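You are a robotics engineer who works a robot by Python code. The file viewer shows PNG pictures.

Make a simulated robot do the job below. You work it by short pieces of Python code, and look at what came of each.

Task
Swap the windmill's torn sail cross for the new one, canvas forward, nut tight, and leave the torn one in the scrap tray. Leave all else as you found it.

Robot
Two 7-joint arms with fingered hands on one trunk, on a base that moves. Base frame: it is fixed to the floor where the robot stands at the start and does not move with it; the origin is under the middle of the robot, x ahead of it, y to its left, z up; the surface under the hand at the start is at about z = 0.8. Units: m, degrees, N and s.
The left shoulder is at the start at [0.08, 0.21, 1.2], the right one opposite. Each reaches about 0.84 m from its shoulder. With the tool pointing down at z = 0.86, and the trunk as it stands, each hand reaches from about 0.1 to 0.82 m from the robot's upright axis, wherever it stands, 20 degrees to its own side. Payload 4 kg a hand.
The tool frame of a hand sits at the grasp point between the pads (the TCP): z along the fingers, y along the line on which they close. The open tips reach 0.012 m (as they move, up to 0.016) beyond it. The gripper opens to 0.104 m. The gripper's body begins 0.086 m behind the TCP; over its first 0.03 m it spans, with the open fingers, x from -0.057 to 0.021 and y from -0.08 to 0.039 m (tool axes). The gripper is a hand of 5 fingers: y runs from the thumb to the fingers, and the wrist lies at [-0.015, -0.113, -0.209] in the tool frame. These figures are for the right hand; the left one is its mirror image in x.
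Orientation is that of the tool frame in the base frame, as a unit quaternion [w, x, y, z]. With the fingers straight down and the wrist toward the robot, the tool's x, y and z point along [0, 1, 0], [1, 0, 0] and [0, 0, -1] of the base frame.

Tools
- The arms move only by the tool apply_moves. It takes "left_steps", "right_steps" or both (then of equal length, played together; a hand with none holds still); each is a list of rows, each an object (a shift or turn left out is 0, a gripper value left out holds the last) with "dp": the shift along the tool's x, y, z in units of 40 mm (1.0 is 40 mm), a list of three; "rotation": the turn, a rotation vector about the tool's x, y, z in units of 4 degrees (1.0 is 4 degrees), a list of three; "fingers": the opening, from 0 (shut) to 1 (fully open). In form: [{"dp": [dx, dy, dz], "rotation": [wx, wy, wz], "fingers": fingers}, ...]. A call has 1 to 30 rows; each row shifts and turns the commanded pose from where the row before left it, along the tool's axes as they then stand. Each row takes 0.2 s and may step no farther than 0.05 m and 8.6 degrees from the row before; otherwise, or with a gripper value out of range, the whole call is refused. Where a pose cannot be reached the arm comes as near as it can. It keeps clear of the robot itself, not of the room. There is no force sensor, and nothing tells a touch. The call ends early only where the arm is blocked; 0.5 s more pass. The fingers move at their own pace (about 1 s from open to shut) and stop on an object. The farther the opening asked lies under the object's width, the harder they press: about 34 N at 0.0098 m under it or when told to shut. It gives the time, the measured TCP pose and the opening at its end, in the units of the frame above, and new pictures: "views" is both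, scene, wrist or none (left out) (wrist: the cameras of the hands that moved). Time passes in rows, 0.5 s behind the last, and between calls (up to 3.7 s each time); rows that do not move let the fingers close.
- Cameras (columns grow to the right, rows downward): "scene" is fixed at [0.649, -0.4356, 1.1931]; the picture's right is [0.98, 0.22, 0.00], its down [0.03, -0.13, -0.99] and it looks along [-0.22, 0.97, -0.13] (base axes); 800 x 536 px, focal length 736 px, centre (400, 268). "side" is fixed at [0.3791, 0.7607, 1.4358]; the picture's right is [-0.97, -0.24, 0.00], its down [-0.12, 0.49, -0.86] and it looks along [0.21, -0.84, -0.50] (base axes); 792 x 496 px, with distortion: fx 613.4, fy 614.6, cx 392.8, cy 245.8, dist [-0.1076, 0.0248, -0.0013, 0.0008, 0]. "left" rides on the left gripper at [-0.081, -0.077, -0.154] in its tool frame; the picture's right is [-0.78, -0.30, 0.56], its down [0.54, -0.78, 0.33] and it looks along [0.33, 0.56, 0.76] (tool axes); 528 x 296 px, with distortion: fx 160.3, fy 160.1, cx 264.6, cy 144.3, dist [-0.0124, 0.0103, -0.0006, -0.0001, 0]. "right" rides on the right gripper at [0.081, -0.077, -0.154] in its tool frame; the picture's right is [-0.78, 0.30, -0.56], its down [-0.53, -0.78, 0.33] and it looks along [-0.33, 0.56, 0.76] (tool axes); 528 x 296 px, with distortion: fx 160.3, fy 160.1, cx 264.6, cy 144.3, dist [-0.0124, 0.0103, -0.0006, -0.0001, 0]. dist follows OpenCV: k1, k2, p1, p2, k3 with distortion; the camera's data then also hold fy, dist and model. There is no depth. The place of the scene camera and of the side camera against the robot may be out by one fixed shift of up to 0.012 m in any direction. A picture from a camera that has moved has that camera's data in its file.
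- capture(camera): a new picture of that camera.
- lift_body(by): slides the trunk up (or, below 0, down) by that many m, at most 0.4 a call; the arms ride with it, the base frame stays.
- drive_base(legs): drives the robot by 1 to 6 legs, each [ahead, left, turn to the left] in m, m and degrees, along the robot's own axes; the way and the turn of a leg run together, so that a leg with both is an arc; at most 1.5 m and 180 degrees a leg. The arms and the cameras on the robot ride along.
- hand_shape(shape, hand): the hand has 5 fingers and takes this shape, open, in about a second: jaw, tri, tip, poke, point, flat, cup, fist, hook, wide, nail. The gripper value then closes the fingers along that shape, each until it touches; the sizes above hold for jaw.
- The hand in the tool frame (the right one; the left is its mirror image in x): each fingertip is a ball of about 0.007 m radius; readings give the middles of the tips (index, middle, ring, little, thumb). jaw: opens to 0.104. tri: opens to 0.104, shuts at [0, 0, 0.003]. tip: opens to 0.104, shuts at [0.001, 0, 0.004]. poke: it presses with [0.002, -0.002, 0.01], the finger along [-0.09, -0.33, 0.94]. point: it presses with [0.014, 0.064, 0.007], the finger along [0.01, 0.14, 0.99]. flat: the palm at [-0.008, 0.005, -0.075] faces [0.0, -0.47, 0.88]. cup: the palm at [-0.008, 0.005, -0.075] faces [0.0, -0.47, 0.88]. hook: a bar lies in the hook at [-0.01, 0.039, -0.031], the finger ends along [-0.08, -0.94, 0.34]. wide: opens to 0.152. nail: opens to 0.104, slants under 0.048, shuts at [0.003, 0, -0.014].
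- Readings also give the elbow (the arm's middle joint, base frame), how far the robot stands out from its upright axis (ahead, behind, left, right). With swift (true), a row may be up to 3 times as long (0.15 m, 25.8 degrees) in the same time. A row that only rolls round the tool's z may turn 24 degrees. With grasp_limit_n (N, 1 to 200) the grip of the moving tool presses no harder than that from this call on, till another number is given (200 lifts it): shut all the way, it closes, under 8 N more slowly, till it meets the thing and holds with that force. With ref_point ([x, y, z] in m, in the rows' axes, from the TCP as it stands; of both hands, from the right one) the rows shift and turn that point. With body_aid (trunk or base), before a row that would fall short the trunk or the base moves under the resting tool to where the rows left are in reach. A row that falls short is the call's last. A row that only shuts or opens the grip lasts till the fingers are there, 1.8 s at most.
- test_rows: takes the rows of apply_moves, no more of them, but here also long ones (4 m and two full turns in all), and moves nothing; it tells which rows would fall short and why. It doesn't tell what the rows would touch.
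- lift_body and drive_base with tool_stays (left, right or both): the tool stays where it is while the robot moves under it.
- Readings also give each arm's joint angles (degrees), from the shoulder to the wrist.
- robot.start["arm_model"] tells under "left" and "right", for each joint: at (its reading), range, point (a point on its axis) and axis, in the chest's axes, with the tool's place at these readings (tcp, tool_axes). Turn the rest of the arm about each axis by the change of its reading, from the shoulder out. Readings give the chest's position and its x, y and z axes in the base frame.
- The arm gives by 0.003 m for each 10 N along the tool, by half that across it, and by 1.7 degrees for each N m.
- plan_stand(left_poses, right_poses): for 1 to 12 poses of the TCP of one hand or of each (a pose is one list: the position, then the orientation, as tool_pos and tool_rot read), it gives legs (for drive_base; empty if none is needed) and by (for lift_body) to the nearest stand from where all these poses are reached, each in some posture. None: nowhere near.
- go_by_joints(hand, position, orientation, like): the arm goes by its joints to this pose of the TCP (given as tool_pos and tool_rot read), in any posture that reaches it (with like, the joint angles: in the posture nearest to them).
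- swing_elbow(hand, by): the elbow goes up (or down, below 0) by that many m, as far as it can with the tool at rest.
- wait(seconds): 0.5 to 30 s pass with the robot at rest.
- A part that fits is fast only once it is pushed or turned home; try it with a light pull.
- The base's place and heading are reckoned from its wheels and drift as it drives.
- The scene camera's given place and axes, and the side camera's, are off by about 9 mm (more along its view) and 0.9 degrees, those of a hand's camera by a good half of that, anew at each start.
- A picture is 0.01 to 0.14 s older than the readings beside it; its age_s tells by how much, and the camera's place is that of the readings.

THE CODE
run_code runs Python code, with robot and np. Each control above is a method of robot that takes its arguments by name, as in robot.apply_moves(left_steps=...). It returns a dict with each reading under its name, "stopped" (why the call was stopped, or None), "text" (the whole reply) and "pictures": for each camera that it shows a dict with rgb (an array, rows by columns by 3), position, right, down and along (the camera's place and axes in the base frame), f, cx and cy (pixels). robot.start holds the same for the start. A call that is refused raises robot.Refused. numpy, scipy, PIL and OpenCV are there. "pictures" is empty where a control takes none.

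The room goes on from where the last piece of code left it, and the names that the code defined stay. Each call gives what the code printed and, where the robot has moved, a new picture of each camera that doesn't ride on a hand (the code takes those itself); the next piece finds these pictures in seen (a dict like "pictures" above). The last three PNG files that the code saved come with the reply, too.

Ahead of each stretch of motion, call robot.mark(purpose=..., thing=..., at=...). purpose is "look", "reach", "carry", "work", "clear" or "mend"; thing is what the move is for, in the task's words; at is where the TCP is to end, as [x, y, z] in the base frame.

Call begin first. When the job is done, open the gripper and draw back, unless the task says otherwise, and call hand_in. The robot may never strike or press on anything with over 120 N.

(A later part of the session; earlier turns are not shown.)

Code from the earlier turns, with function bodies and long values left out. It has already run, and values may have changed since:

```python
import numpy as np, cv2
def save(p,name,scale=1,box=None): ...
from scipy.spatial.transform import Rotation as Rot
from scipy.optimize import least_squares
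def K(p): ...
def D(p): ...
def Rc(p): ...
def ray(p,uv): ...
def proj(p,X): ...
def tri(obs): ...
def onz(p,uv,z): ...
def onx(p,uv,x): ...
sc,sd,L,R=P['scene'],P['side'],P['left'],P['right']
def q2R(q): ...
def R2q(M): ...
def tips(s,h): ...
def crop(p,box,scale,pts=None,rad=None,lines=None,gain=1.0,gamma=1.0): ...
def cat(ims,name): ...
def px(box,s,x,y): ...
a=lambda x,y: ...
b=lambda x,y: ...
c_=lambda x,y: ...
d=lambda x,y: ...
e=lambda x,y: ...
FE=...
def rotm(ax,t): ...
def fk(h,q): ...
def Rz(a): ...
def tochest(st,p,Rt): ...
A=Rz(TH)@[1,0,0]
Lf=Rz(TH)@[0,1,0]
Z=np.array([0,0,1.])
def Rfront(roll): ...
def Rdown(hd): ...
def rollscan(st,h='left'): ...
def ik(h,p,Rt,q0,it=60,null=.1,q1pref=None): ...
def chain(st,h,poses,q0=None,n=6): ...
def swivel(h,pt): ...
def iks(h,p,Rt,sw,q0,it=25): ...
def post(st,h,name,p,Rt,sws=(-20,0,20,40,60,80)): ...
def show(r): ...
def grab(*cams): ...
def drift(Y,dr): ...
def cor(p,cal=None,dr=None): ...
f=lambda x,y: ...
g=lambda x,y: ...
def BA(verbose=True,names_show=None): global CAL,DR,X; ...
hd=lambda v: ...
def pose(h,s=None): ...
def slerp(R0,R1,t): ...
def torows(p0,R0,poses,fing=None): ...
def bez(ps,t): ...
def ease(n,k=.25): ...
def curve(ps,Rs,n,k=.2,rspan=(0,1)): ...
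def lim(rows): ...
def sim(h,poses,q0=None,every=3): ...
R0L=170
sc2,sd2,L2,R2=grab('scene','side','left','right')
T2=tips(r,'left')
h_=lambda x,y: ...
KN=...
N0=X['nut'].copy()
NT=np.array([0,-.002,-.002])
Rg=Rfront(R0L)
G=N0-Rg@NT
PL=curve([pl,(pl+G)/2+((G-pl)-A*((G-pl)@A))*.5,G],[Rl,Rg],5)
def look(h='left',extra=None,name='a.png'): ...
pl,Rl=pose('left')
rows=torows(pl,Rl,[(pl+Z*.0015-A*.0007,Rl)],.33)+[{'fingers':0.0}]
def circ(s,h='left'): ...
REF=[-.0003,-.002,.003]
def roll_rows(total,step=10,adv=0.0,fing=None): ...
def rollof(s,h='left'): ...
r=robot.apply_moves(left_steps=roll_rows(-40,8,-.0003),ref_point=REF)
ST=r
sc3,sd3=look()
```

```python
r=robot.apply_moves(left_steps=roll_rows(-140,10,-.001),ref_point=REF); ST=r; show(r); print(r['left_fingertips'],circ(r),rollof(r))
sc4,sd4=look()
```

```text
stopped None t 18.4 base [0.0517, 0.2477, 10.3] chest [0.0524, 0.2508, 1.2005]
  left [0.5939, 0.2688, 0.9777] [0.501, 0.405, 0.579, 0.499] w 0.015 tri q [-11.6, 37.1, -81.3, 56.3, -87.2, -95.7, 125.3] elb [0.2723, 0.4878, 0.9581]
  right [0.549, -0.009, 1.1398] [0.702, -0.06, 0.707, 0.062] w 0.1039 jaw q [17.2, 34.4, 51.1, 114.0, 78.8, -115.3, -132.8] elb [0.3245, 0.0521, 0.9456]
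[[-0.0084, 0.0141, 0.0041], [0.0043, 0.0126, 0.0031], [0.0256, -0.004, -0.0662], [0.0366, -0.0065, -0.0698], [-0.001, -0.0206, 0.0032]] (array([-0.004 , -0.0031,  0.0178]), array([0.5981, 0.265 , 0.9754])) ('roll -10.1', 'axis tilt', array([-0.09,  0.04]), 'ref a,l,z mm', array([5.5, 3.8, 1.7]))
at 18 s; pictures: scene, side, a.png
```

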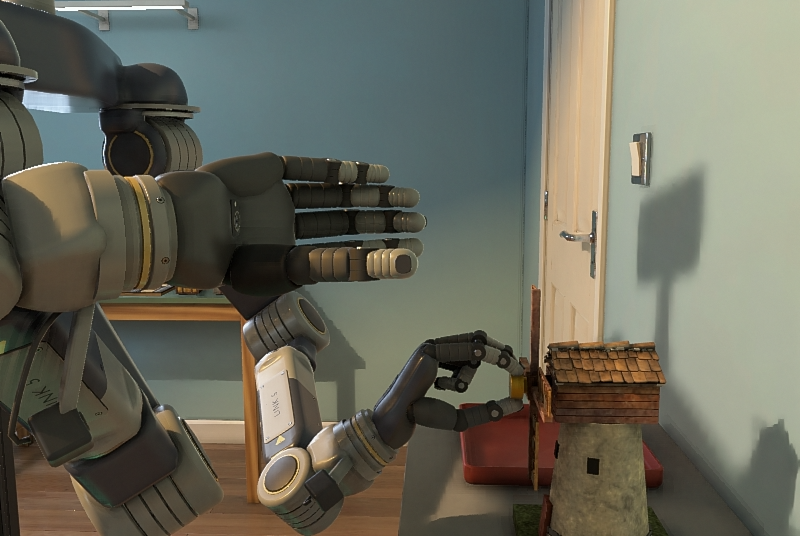

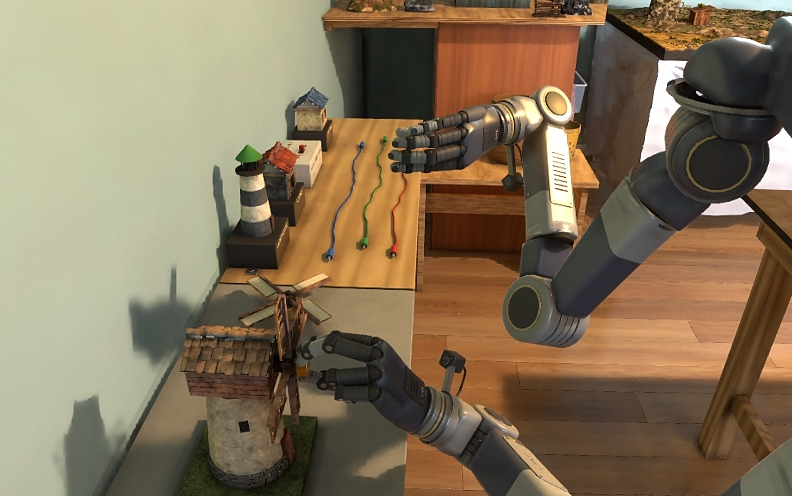

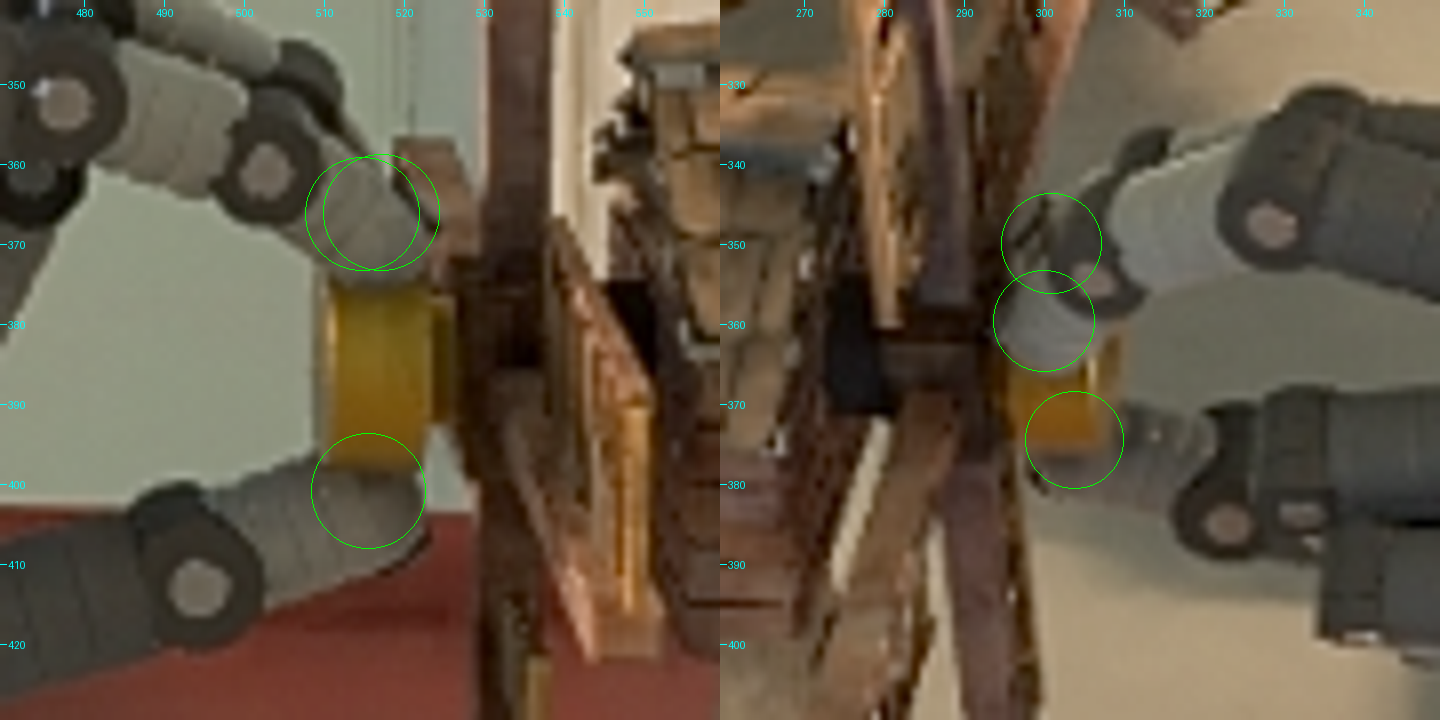

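```python
np.set_printoptions(linewidth=250,suppress=True)
def prof(p,v0,v1,u0=504,u1=534):
    a=p['rgb'][v0:v1,u0:u1].astype(float).mean(0); return a
for nm,p in (('start',sc),('pre',sc2),('40',sc3),('180',sc4)):
    a=prof(p,378,383); print(nm,'B',a[:,2].round(0).astype(int)); print(nm,'G',a[:,1].round(0).astype(int))
cat([crop(p,(500,362,545,408),11,gamma=.7) for p in (sc2,sc3,sc4)],'a.png')
cat([crop(p,(272,342,317,388),11,gamma=.7) for p in (sd2,sd3,sd4)],'b.png')
L4,R4=grab('left','right')
cat([crop(L4,(220,130,330,240),7,gamma=.7),crop(R4,(190,10,260,80),11,gamma=.7)],'c.png')
```

```text
start B [101 101 102 102 105  61  44  75  21  11  15  14  14  16  12  12  13  12  15  23   0   2   5   5  13   5   5   7   6   8]
start G [123 123 124 124 127  87  81 125  79  72  74  72  73  73  69  68  68  67  68  71  38  29  31  27  30  19  17  19  17  18]
pre B [102 101 102 102 104  67  50  64  23  13  15  15  16  17  13  12  12  12  16  22   1   3   8   7   2   3   4   6   3   6]
pre G [124 123 123 123 126  92  83 110  78  70  72  72  73  72  67  65  65  64  67  69  38  29  31  25  11  12  11  13  10  11]
40 B [102 101 102 103 109  54  42  56  20  14  15  14  14  16  12  11  12  13  16  22   1   3   8   6   0   2   4   4   2   4]
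40 G [123 123 123 124 129  74  69  96  69  68  70  69  69  70  64  63  62  63  66  67  37  30  32  23   9  11  11  10   6   8]
180 B [101 102 102 104  99  53  44  64   5   8  11  11  13  15  10   8   9  10  14  16   1   4  14   0   2   6   5   6   4   6]
180 G [123 123 123 125 120  78  80 113  58  59  62  61  63  64  58  55  56  57  60  57  30  31  35   7  10  15  14  14  10  11]
at 18 s; pictures: a.png, b.png, c.png
```

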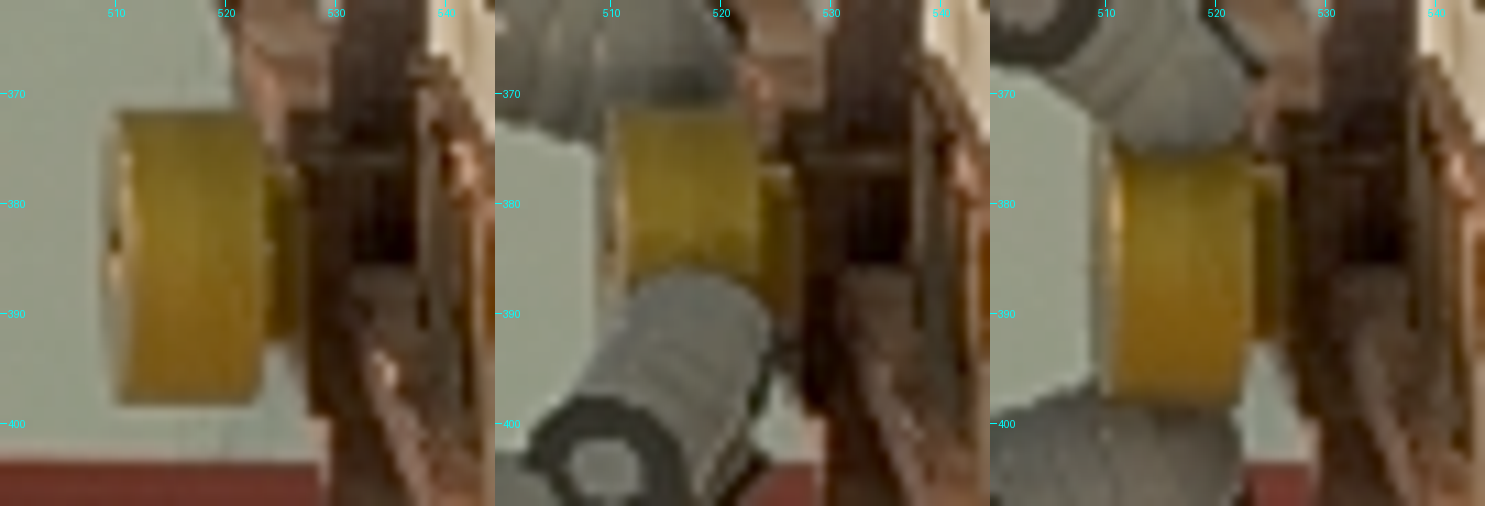

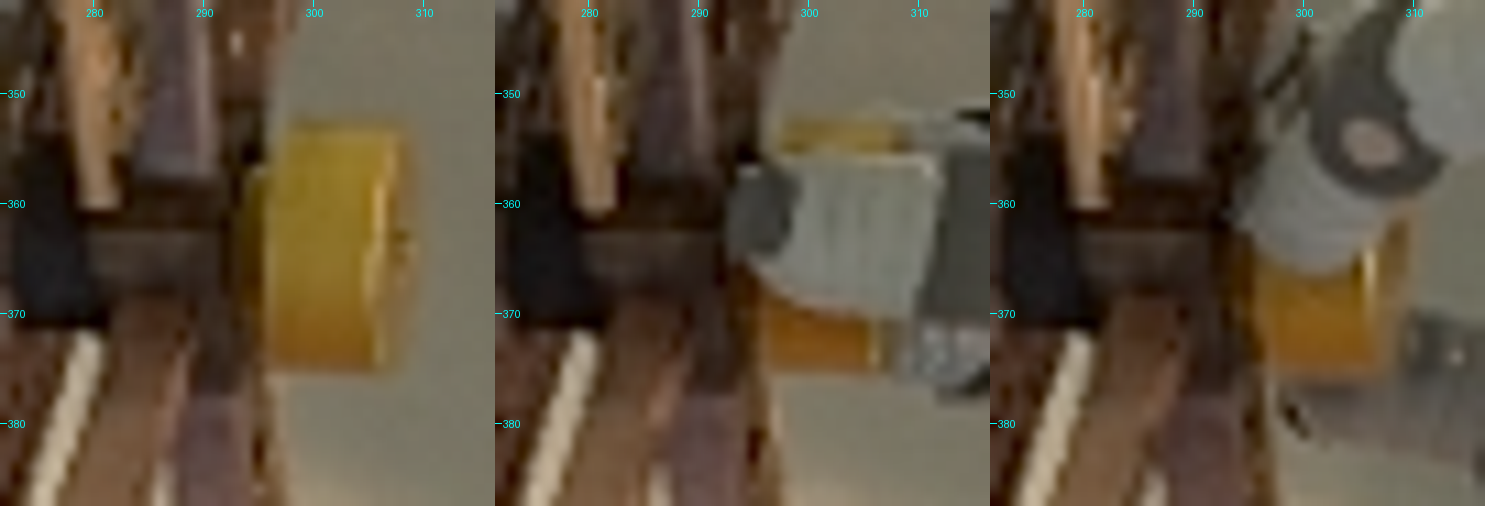

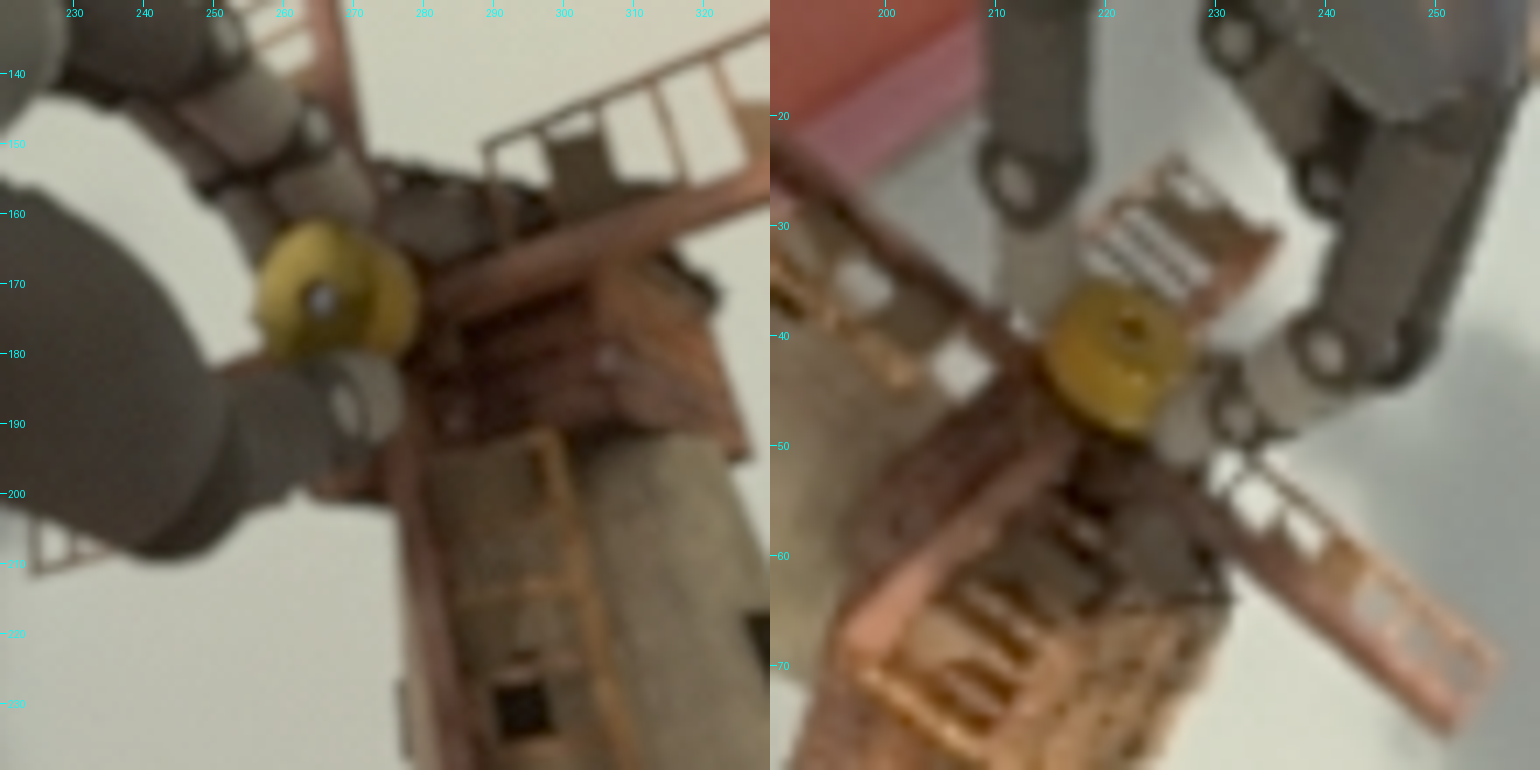

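```python
rows=[{'fingers':.40}]+roll_rows(185,18)
print(lim([r_ for r_ in rows if 'dp' in r_]))
r=robot.apply_moves(left_steps=rows,ref_point=REF); ST=r; show(r); print(r['left_fingertips'],rollof(r))
sc5,sd5=look()
a=prof(sc5,378,383); print(a[:,2].round(0).astype(int)); print(a[:,1].round(0).astype(int))
```

```text
(np.float64(0.0), np.float64(17.01))
stopped None t 22.4 base [0.0517, 0.2476, 10.3] chest [0.0533, 0.2504, 1.2021]
  left [0.5919, 0.2636, 0.9739] [-0.519, 0.56, -0.431, 0.481] w 0.0422 tri q [-9.4, 92.7, -116.9, 89.5, 37.6, -76.4, -60.0] elb [0.3895, 0.4936, 1.2256]
  right [0.5481, -0.0104, 1.1397] [0.702, -0.059, 0.707, 0.063] w 0.1039 jaw q [17.0, 34.1, 51.3, 114.0, 78.9, -115.2, -133.1] elb [0.3255, 0.0533, 0.9454]
[[-0.009, 0.0284, 0.0033], [0.0086, 0.0284, 0.0033], [0.0249, -0.0066, -0.0556], [0.0354, -0.0073, -0.0615], [0.0003, -0.0296, 0.0037]] ('roll 174.8', 'axis tilt', array([-0.41,  0.08]), 'ref a,l,z mm', array([2.7, 0.1, 1.7]))
[101 102 102 103  98  59  50  62   6   9  13  12  13  15  11  10  11  12  16  18   1   5  13   0   2   6   4   7   4   6]
[123 123 123 125 121  86  88 113  62  65  68  66  67  68  63  61  62  62  65  60  29  32  34   9  11  14  13  14  11  12]
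at 22 s; pictures: scene, side, a.png
```

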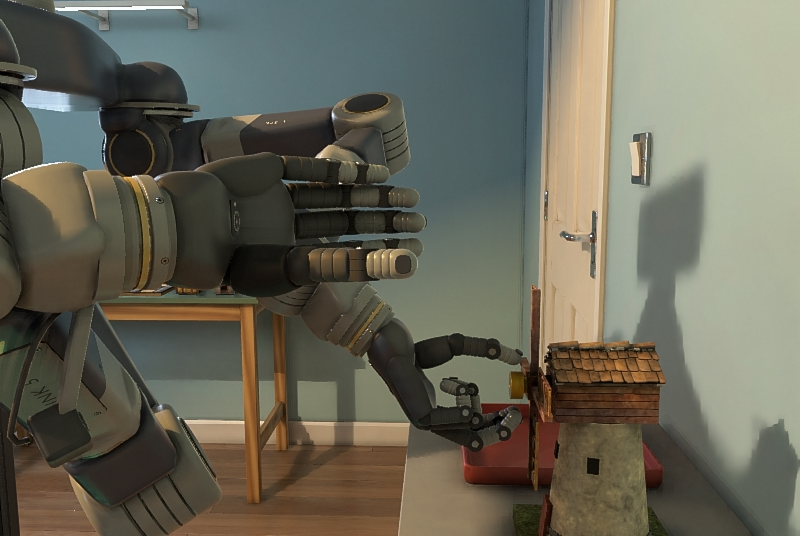

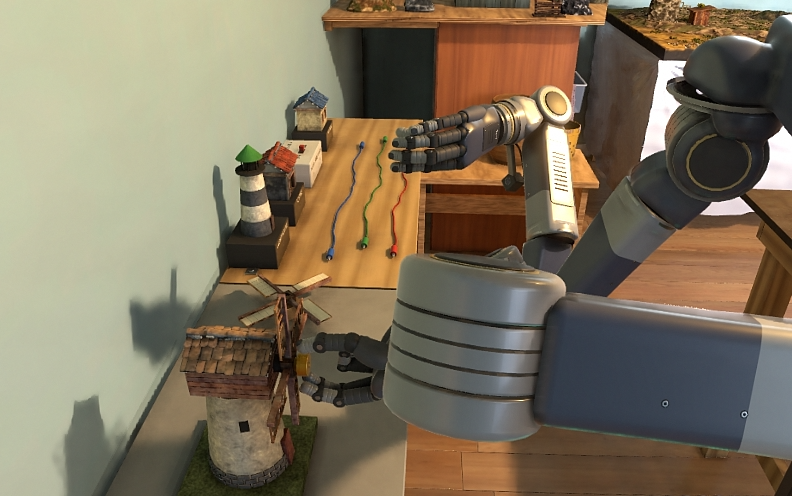

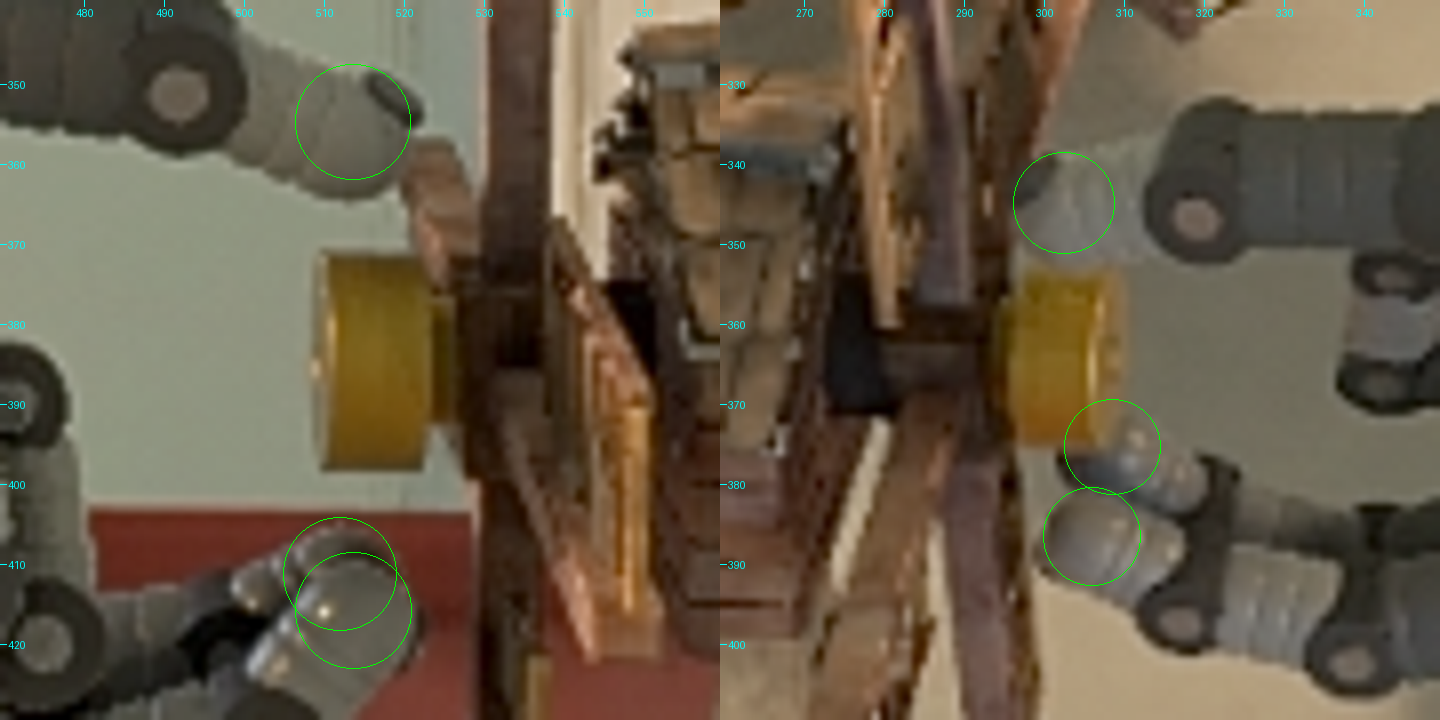

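```python
REF=np.array(REF)
def nutpose(roll,a,l,z):
    Rr=Rfront(roll); return N0+(A*a+Lf*l+Z*z)/1000-Rr@REF,Rr
def sag(roll): # measured sideways drift of the hand over a stroke, taken off the aim
    u=np.clip((175-roll)/185,0,1.1); return -1.5*u,-0.5*u
CMD={'left':pose('left'),'right':pose('right')}
NS=[174.8,2.7,0.1,1.7]
def nutpath(r0,r1,a0,a1,l,z,step):
    n=int(np.ceil(abs(r1-r0)/step))+1; out=[]
    for t in ease(n,1.6/n):
        ro=r0+(r1-r0)*t; dl,dz=sag(ro); out.append(nutpose(ro,a0+(a1-a0)*t,l+dl,z+dz))
    return out
def run(h,poses,fing=None,**kw):
    global ST
    rows=torows(*CMD[h],poses,fing)
    for r_ in rows:
        if np.linalg.norm(r_['dp'])<1e-9 and np.linalg.norm(r_['rotation'])<1e-7: r_.pop('dp'); r_.pop('rotation'); 
        if not r_: r_['dp']=[0,0,0]
        if 'rotation' in r_ and np.hypot(*r_['rotation'][:2])<1e-6: r_['rotation'][0]=r_['rotation'][1]=0.0
    r=robot.apply_moves(**{h+'_steps':rows},**kw); ST=r; CMD[h]=poses[-1]
    if r['stopped']: print('STOPPED',r['text'][:600])
    return r
def nutedge(p):
    a=prof(p,378,383,490,534); B=a[:,2]; return B.round(0).astype(int)
p0=nutpose(175,4.3,0.6,0.8)
path=nutpath(175,-10,4.3,3.2,.6,.8,11)
r=run('left',[p0,p0]+path,[.33,0.0]+[None]*len(path)); show(r); print(r['left_fingertips'],circ(r),rollof(r))
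sc6,sd6=look(); print(nutedge(sc5)); print(nutedge(sc6))
```

```text
stopped None t 28.3 base [0.0517, 0.2476, 10.3] chest [0.0526, 0.2485, 1.2001]
  left [0.5915, 0.266, 0.9759] [0.503, 0.402, 0.577, 0.502] w 0.0149 tri q [-12.9, 36.2, -78.6, 55.2, -89.5, -95.2, 125.6] elb [0.2659, 0.4824, 0.9522]
  right [0.5484, -0.0104, 1.1393] [0.702, -0.059, 0.707, 0.063] w 0.1039 jaw q [17.1, 34.3, 51.1, 114.0, 78.8, -115.3, -132.9] elb [0.3269, 0.0564, 0.9437]
[[-0.0079, 0.0142, 0.0035], [0.0105, 0.0112, 0.0043], [0.025, -0.0049, -0.0649], [0.0369, -0.0062, -0.07], [-0.0016, -0.0189, 0.0018]] (array([-0.001 , -0.0016,  0.0173]), array([0.5949, 0.2653, 0.9745])) ('roll -10.2', 'axis tilt', array([0.08, 0.6 ]), 'ref a,l,z mm', array([ 2.7,  1.5, -0.1]))
[103 102 103 103 102 102 102 102 102 102 101 102 101 101 101 102 102 103  98  59  50  62   6   9  13  12  13  15  11  10  11  12  16  18   1   5  13   0   2   6   4   7   4   6]
[103 102 102 102 102 102 101 102 101 102 102 102 101 101 101 102 103 107  61  42  60  17   7   8  10  11  11  14   9   7   7   9  15   2   3   7   9   1   5   7   4   6   4   6]
at 28 s; pictures: scene, side, a.png
```

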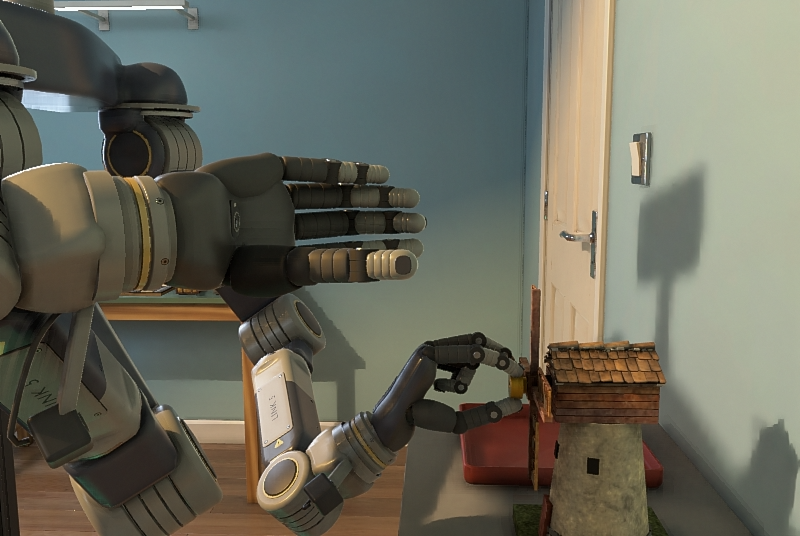

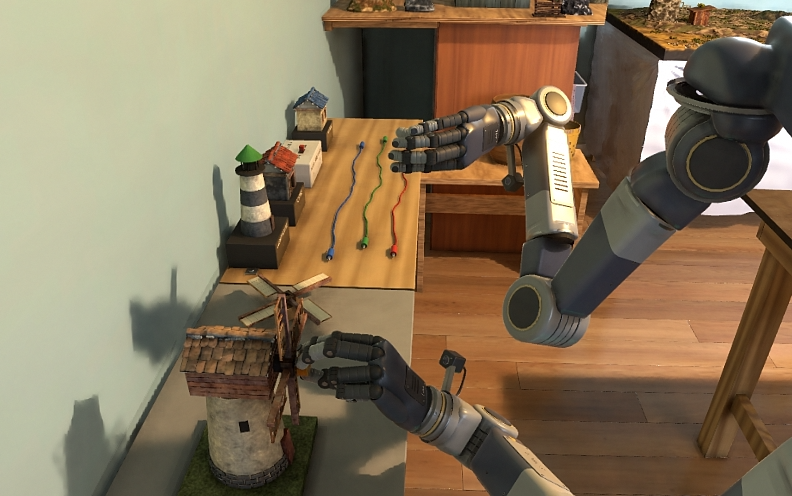

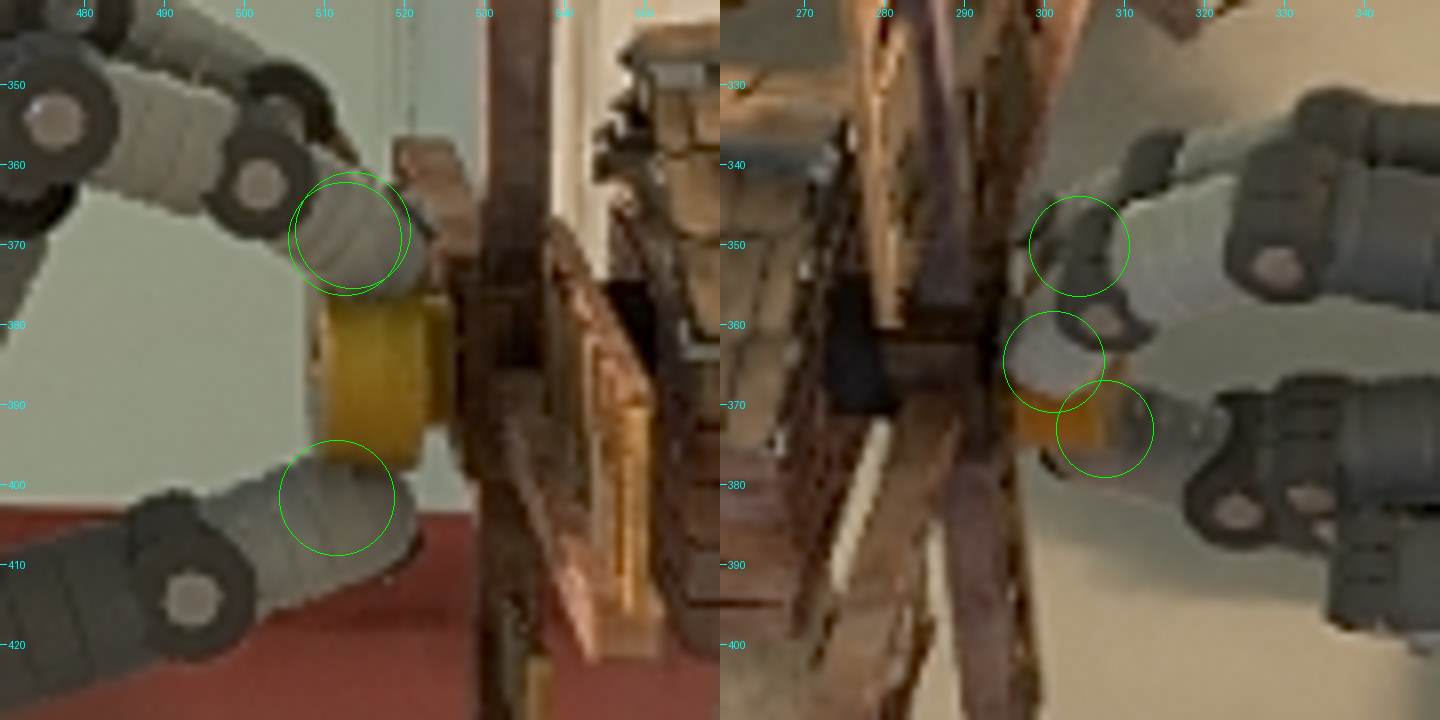

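```python
def edge(p,v0=380,v1=388,u0=490):
    a=prof(p,v0,v1,u0,530); y=a[:,0]-a[:,2]; G=a[:,2]; bg=np.median(G[:6])
    i=np.argmax(G<bg-28); return round(u0+i-1+(G[i-1]-(bg-28))/(G[i-1]-G[i]),2)
print([edge(p) for p in (sc,sc2,sc3,sc4,sc5,sc6)])
def npz(roll,a,l=.6,z=.8):
    dl,dz=sag(roll); return nutpose(roll,a,l+dl,z+dz)
r=run('left',[npz(-10,1.4)]); s1,=grab('scene'); e=edge(s1); print('after pull',e,rollof(r))
turned=365
def stroke_off(a_from,a_grip):
    back=nutpath(-10,175,a_grip,a_grip,.6,.8,20)
    # open, roll back on the axis
    run('left',[npz(-10,a_grip)]+back,[.40]+[None]*(len(back)-1)+[.34])
    path=nutpath(175,-10,a_grip,a_grip-.8,.6,.8,11)
    for k in range(3): path[-3+k]=(path[-3+k][0]-A*.0006*(k+1),path[-3+k][1])
    return run('left',[back[-1]]+path,[0.0]+[None]*len(path))
if e>edge(sc6)-.9:
    r=stroke_off(1.4,3.9); turned+=185; show(r); print(r['left_fingertips'],circ(r),rollof(r))
    sc7,sd7=look(); print(turned,edge(sc7))
```

```text
[np.float64(508.67), np.float64(508.72), np.float64(508.65), np.float64(508.46), np.float64(508.71), np.float64(507.67)]
after pull 507.68 ('roll -10.1', 'axis tilt', array([0.19, 0.6 ]), 'ref a,l,z mm', array([ 2.5,  1.5, -0.2]))
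stopped None t 36.9 base [0.0518, 0.2477, 10.3] chest [0.0523, 0.2509, 1.1998]
  left [0.5912, 0.2685, 0.9758] [0.501, 0.402, 0.579, 0.503] w 0.0131 tri q [-12.6, 35.2, -77.0, 55.9, -91.0, -94.3, 125.3] elb [0.2588, 0.4842, 0.9545]
  right [0.5488, -0.0092, 1.1386] [0.702, -0.06, 0.707, 0.062] w 0.1039 jaw q [17.2, 34.3, 51.0, 114.0, 78.8, -115.3, -132.8] elb [0.3279, 0.0524, 0.9444]
[[-0.0053, 0.0152, 0.0044], [0.0086, 0.01, 0.0036], [0.0253, -0.0035, -0.0659], [0.0374, -0.0052, -0.0714], [0.0012, -0.0194, 0.0033]] (array([-0.004 , -0.0025,  0.0177]), array([0.5957, 0.2649, 0.9741])) ('roll -10.1', 'axis tilt', array([0.34, 0.41]), 'ref a,l,z mm', array([ 2.8,  4. , -0.2]))
550 507.34
at 37 s; pictures: scene, side, a.png
```

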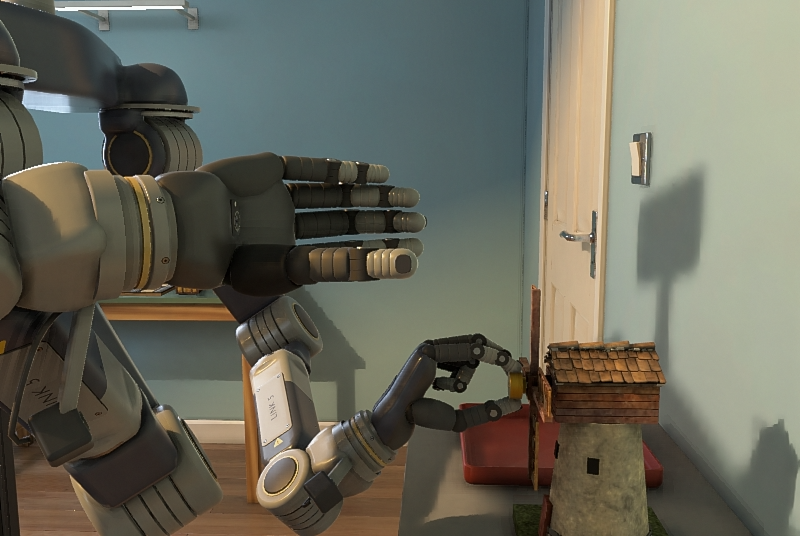

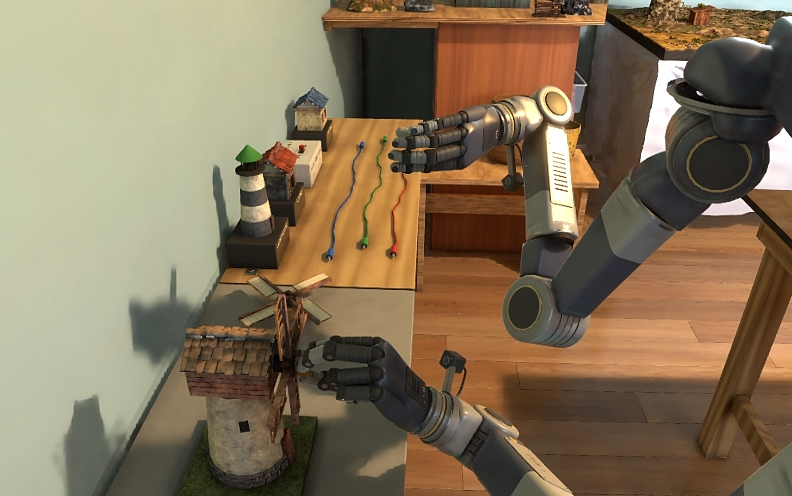

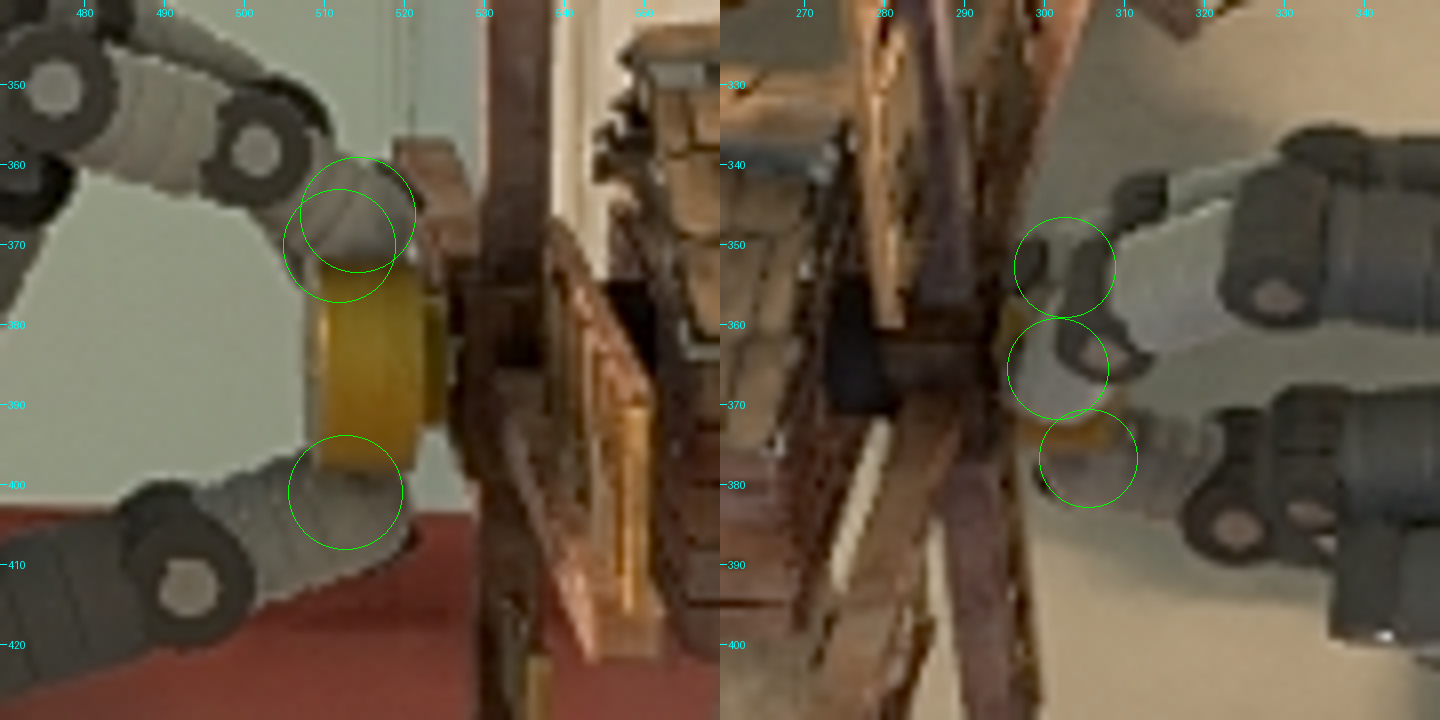

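```python
r=run('left',[npz(-10,3.4)],[.40]); print('relaxed',rollof(r),r['chest position'],r['left_fingertips'])
back=nutpath(-10,175,3.4,3.4,.6,.8,20)
r=run('left',back,[None]*(len(back)-1)+[.34]); print('relaxed',rollof(r),r['chest position'],r['left_fingertips'])
sc8,sd8=look(); print(edge(sc8))
```

```text
relaxed ('roll -10.3', 'axis tilt', array([0.11, 0.41]), 'ref a,l,z mm', array([2.3, 1.1, 0.7])) [0.0508, 0.2492, 1.2014] [[-0.0046, 0.0172, 0.0041], [0.0098, 0.0128, 0.0041], [0.0253, -0.0035, -0.0659], [0.0374, -0.0052, -0.0714], [0.0026, -0.021, 0.0028]]
relaxed ('roll 175.4', 'axis tilt', array([-0.11,  0.52]), 'ref a,l,z mm', array([3.6, 1.7, 2.6])) [0.0531, 0.2495, 1.1991] [[-0.0076, 0.0192, 0.0021], [0.0083, 0.019, 0.0024], [0.0255, -0.0083, -0.057], [0.0362, -0.0079, -0.0638], [-0.0004, -0.0192, 0.0016]]
507.63
at 40 s; pictures: scene, side, a.png
```

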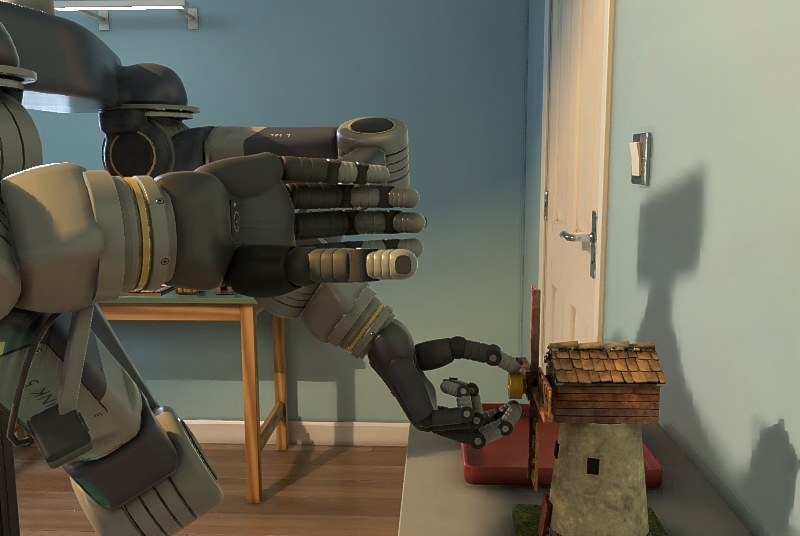

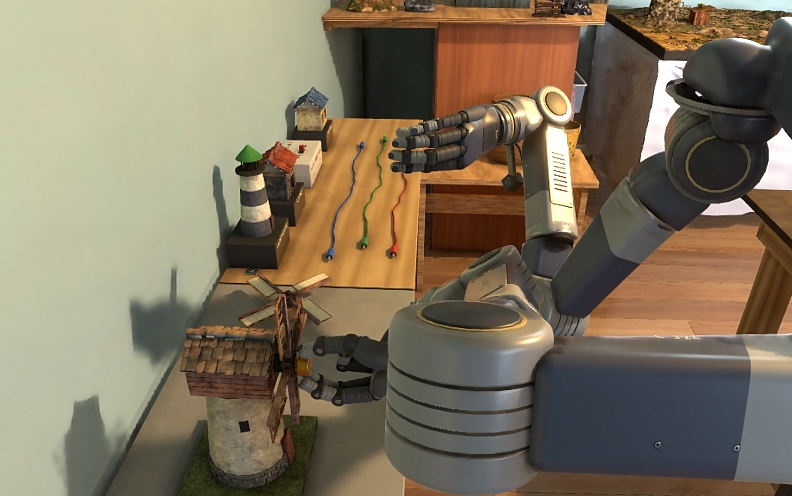

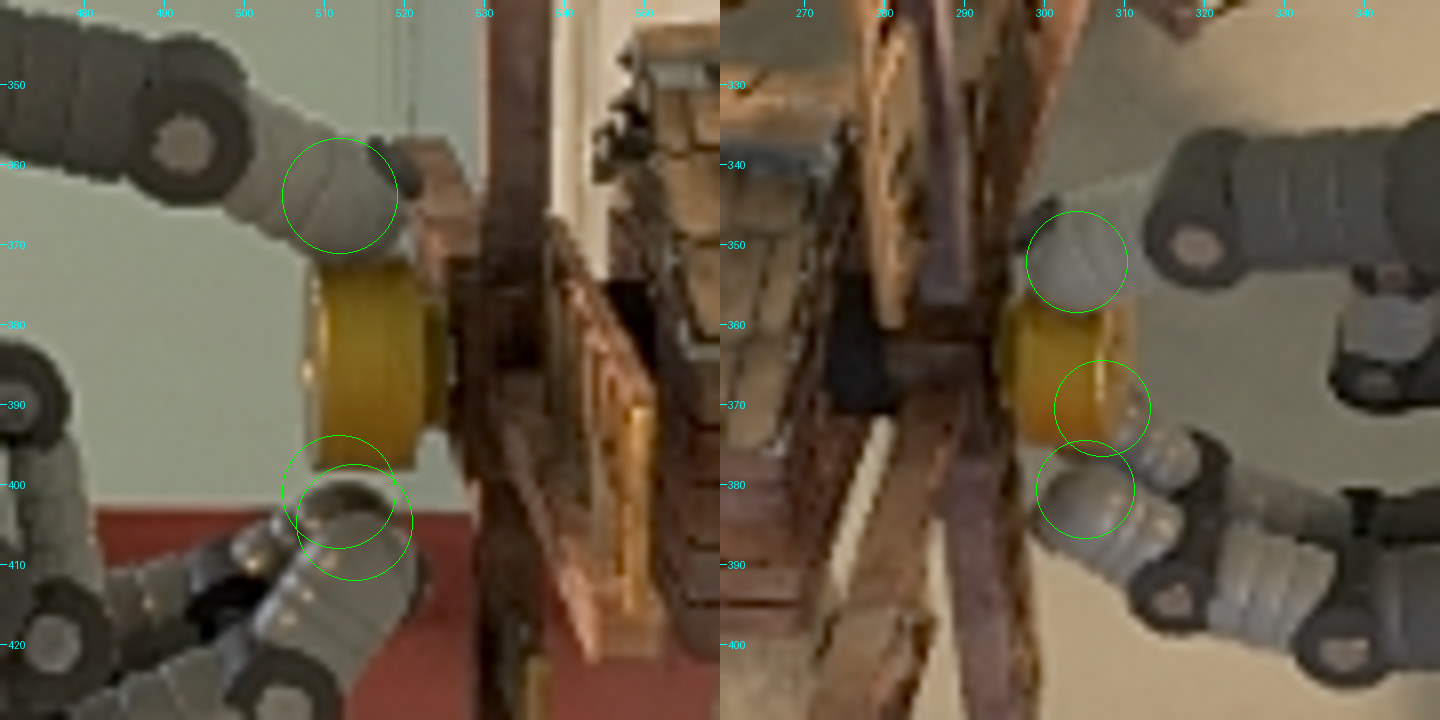

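```python
print(r['text'])
r=robot.wait(seconds=.5); ST=r; print(r['left_gripper_width'],r['left_fingertips'],rollof(r))
s1,=grab('scene')
for p in (sc5,sc6,sc7,sc8,s1): print(nutedge(p)[14:])
```

```text
time: 40.5
left_tool_pos: [0.5926, 0.2653, 0.9747]
left_tool_rot: [-0.525, 0.557, -0.431, 0.479]
left_gripper_width: 0.0322
left_shape: tri
left_fingertips: [[-0.0076, 0.0192, 0.0021], [0.0083, 0.019, 0.0024], [0.0255, -0.0083, -0.057], [0.0362, -0.0079, -0.0638], [-0.0004, -0.0192, 0.0016]]
left_joint angles: [-7.7, 88.1, -111.4, 89.0, 33.5, -80.2, -64.7]
left_elbow: [0.3878, 0.5021, 1.1965]
right_tool_pos: [0.5494, -0.0105, 1.1394]
right_tool_rot: [0.703, -0.059, 0.706, 0.063]
right_gripper_width: 0.1039
right_shape: jaw
right_fingertips: [[0.0052, 0.0581, 0.0033], [-0.0112, 0.0594, 0.0042], [-0.0277, 0.0594, -0.0011], [-0.0436, 0.0569, -0.0195], [-0.0005, -0.0591, 0.0026]]
right_joint angles: [17.2, 34.4, 51.0, 114.2, 78.9, -115.3, -132.6]
right_elbow: [0.3279, 0.0524, 0.9444]
left joints allow a turn about the tool's z of: [110.0, -240.0]
trunk travel left (down, up): [-0.575, 0.265]
robot x, y, heading: [0.0517, 0.2476, 10.3]
stands out: [0.55, 0.27, 0.281, 0.518]
chest position: [0.0531, 0.2495, 1.1991]
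chest axes: [[0.9836, 0.1802, -0.0023], [-0.1802, 0.9836, 0.001], [0.0024, -0.0005, 1.0]]
0.0364 [[-0.0073, 0.0238, 0.004], [0.0092, 0.025, 0.004], [0.0254, -0.0074, -0.0563], [0.0357, -0.0075, -0.0619], [0.0001, -0.0266, 0.0029]] ('roll 175.3', 'axis tilt', array([-0.  ,  0.28]), 'ref a,l,z mm', array([ 2.6,  0.6, -0.1]))
[101 102 102 103  98  59  50  62   6   9  13  12  13  15  11  10  11  12  16  18   1   5  13   0   2   6   4   7   4   6]
[101 102 103 107  61  42  60  17   7   8  10  11  11  14   9   7   7   9  15   2   3   7   9   1   5   7   4   6   4   6]
[101 101 104  93  51  43  59   9  12  16  14  15  15  17  13  13  13  17  19   1   4  15   4   4   5   7   5   7   4   6]
[102 102 103  92  55  45  58   6  10  14  13  13  13  15  11  11  12  16  19   1   3  13   3   0   5   7   4   7   5   6]
[101 101 103  93  54  46  62   6  11  14  14  15  15  15  12  10  12  16  17   0   3  12   3   5   4   5   5   6   4   5]
at 41 s; pictures: scene, side
```

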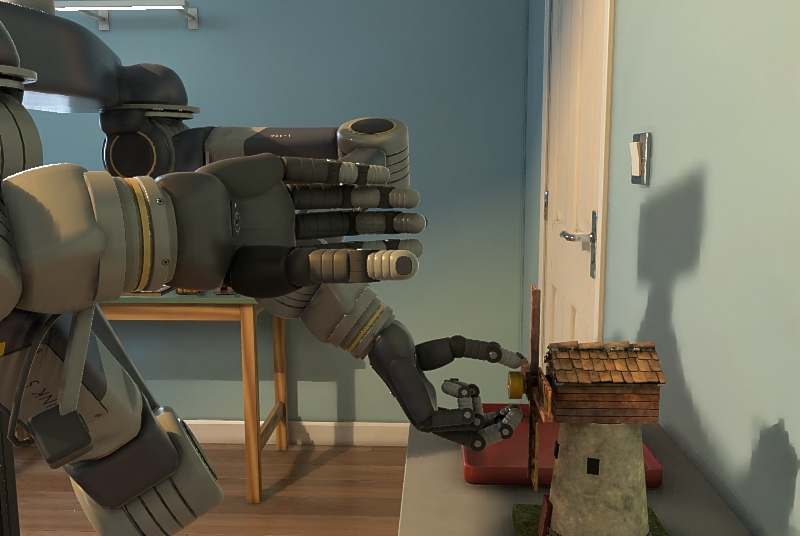

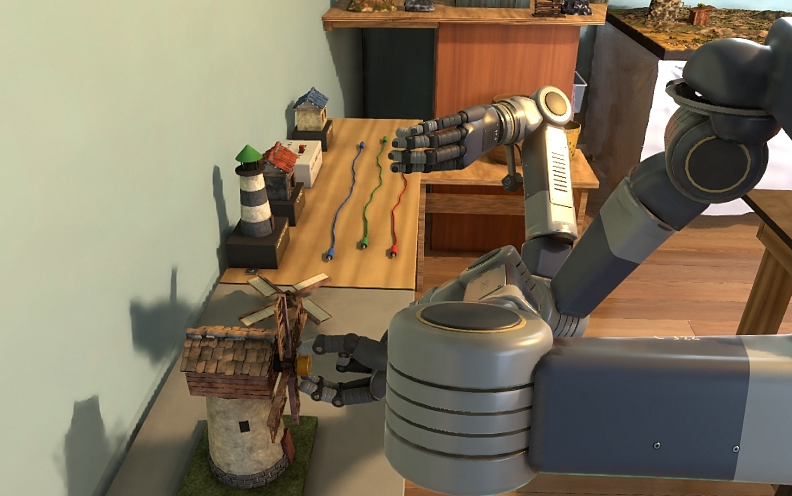

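```python
def turn_off(r0,a_grip):
    path=nutpath(r0,-10,a_grip,a_grip-.6,.6,.8,11)
    for k in range(3): path[-3+k]=(path[-3+k][0]-A*.0006*(k+1),path[-3+k][1])
    return run('left',[CMD['left']]+path,[0.0]+[None]*len(path))
def roll_back(r1,a_grip):
    back=nutpath(-10,r1,a_grip,a_grip,.6,.8,20)
    return run('left',[CMD['left']]+back,[.40]+[None]*len(back))
e0=edge(sc7); ag=3.4; r0=175; LOG=[]
for k in range(2):
    r=turn_off(r0,ag); turned+=r0+10
    s1,s2=look(); e=edge(s1); LOG.append((turned,s1,s2,r))
    print(turned,'edge',e,r['left_gripper_width'],r['left_fingertips'],circ(r),rollof(r))
    if e<e0-1.2 or r['stopped'] or k==1: break
    e0=e; ag-=.5; r0=190; roll_back(r0,ag)
```

```text
735 edge 506.59 0.0151 [[-0.0094, 0.0139, 0.0034], [0.0086, 0.0127, 0.0037], [0.0247, -0.0045, -0.0667], [0.037, -0.0059, -0.0695], [-0.0019, -0.0202, 0.0025]] (array([-0.0014, -0.0022,  0.018 ]), array([0.5942, 0.264 , 0.975 ])) ('roll -10.1', 'axis tilt', array([0.34, 0.41]), 'ref a,l,z mm', array([1.8, 0.8, 0.9]))
935 edge 506.07 0.0148 [[-0.0049, 0.0129, 0.0038], [0.0079, 0.0128, 0.0039], [0.0251, -0.0043, -0.0658], [0.0377, -0.0058, -0.0712], [0.0024, -0.0209, 0.0023]] (array([ 0.0014, -0.0034,  0.0175]), array([0.5952, 0.2659, 0.9743])) ('roll -10.2', 'axis tilt', array([-0.13,  0.85]), 'ref a,l,z mm', array([ 3. , -0. ,  1.9]))
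at 55 s; pictures: scene, side, a.png
```

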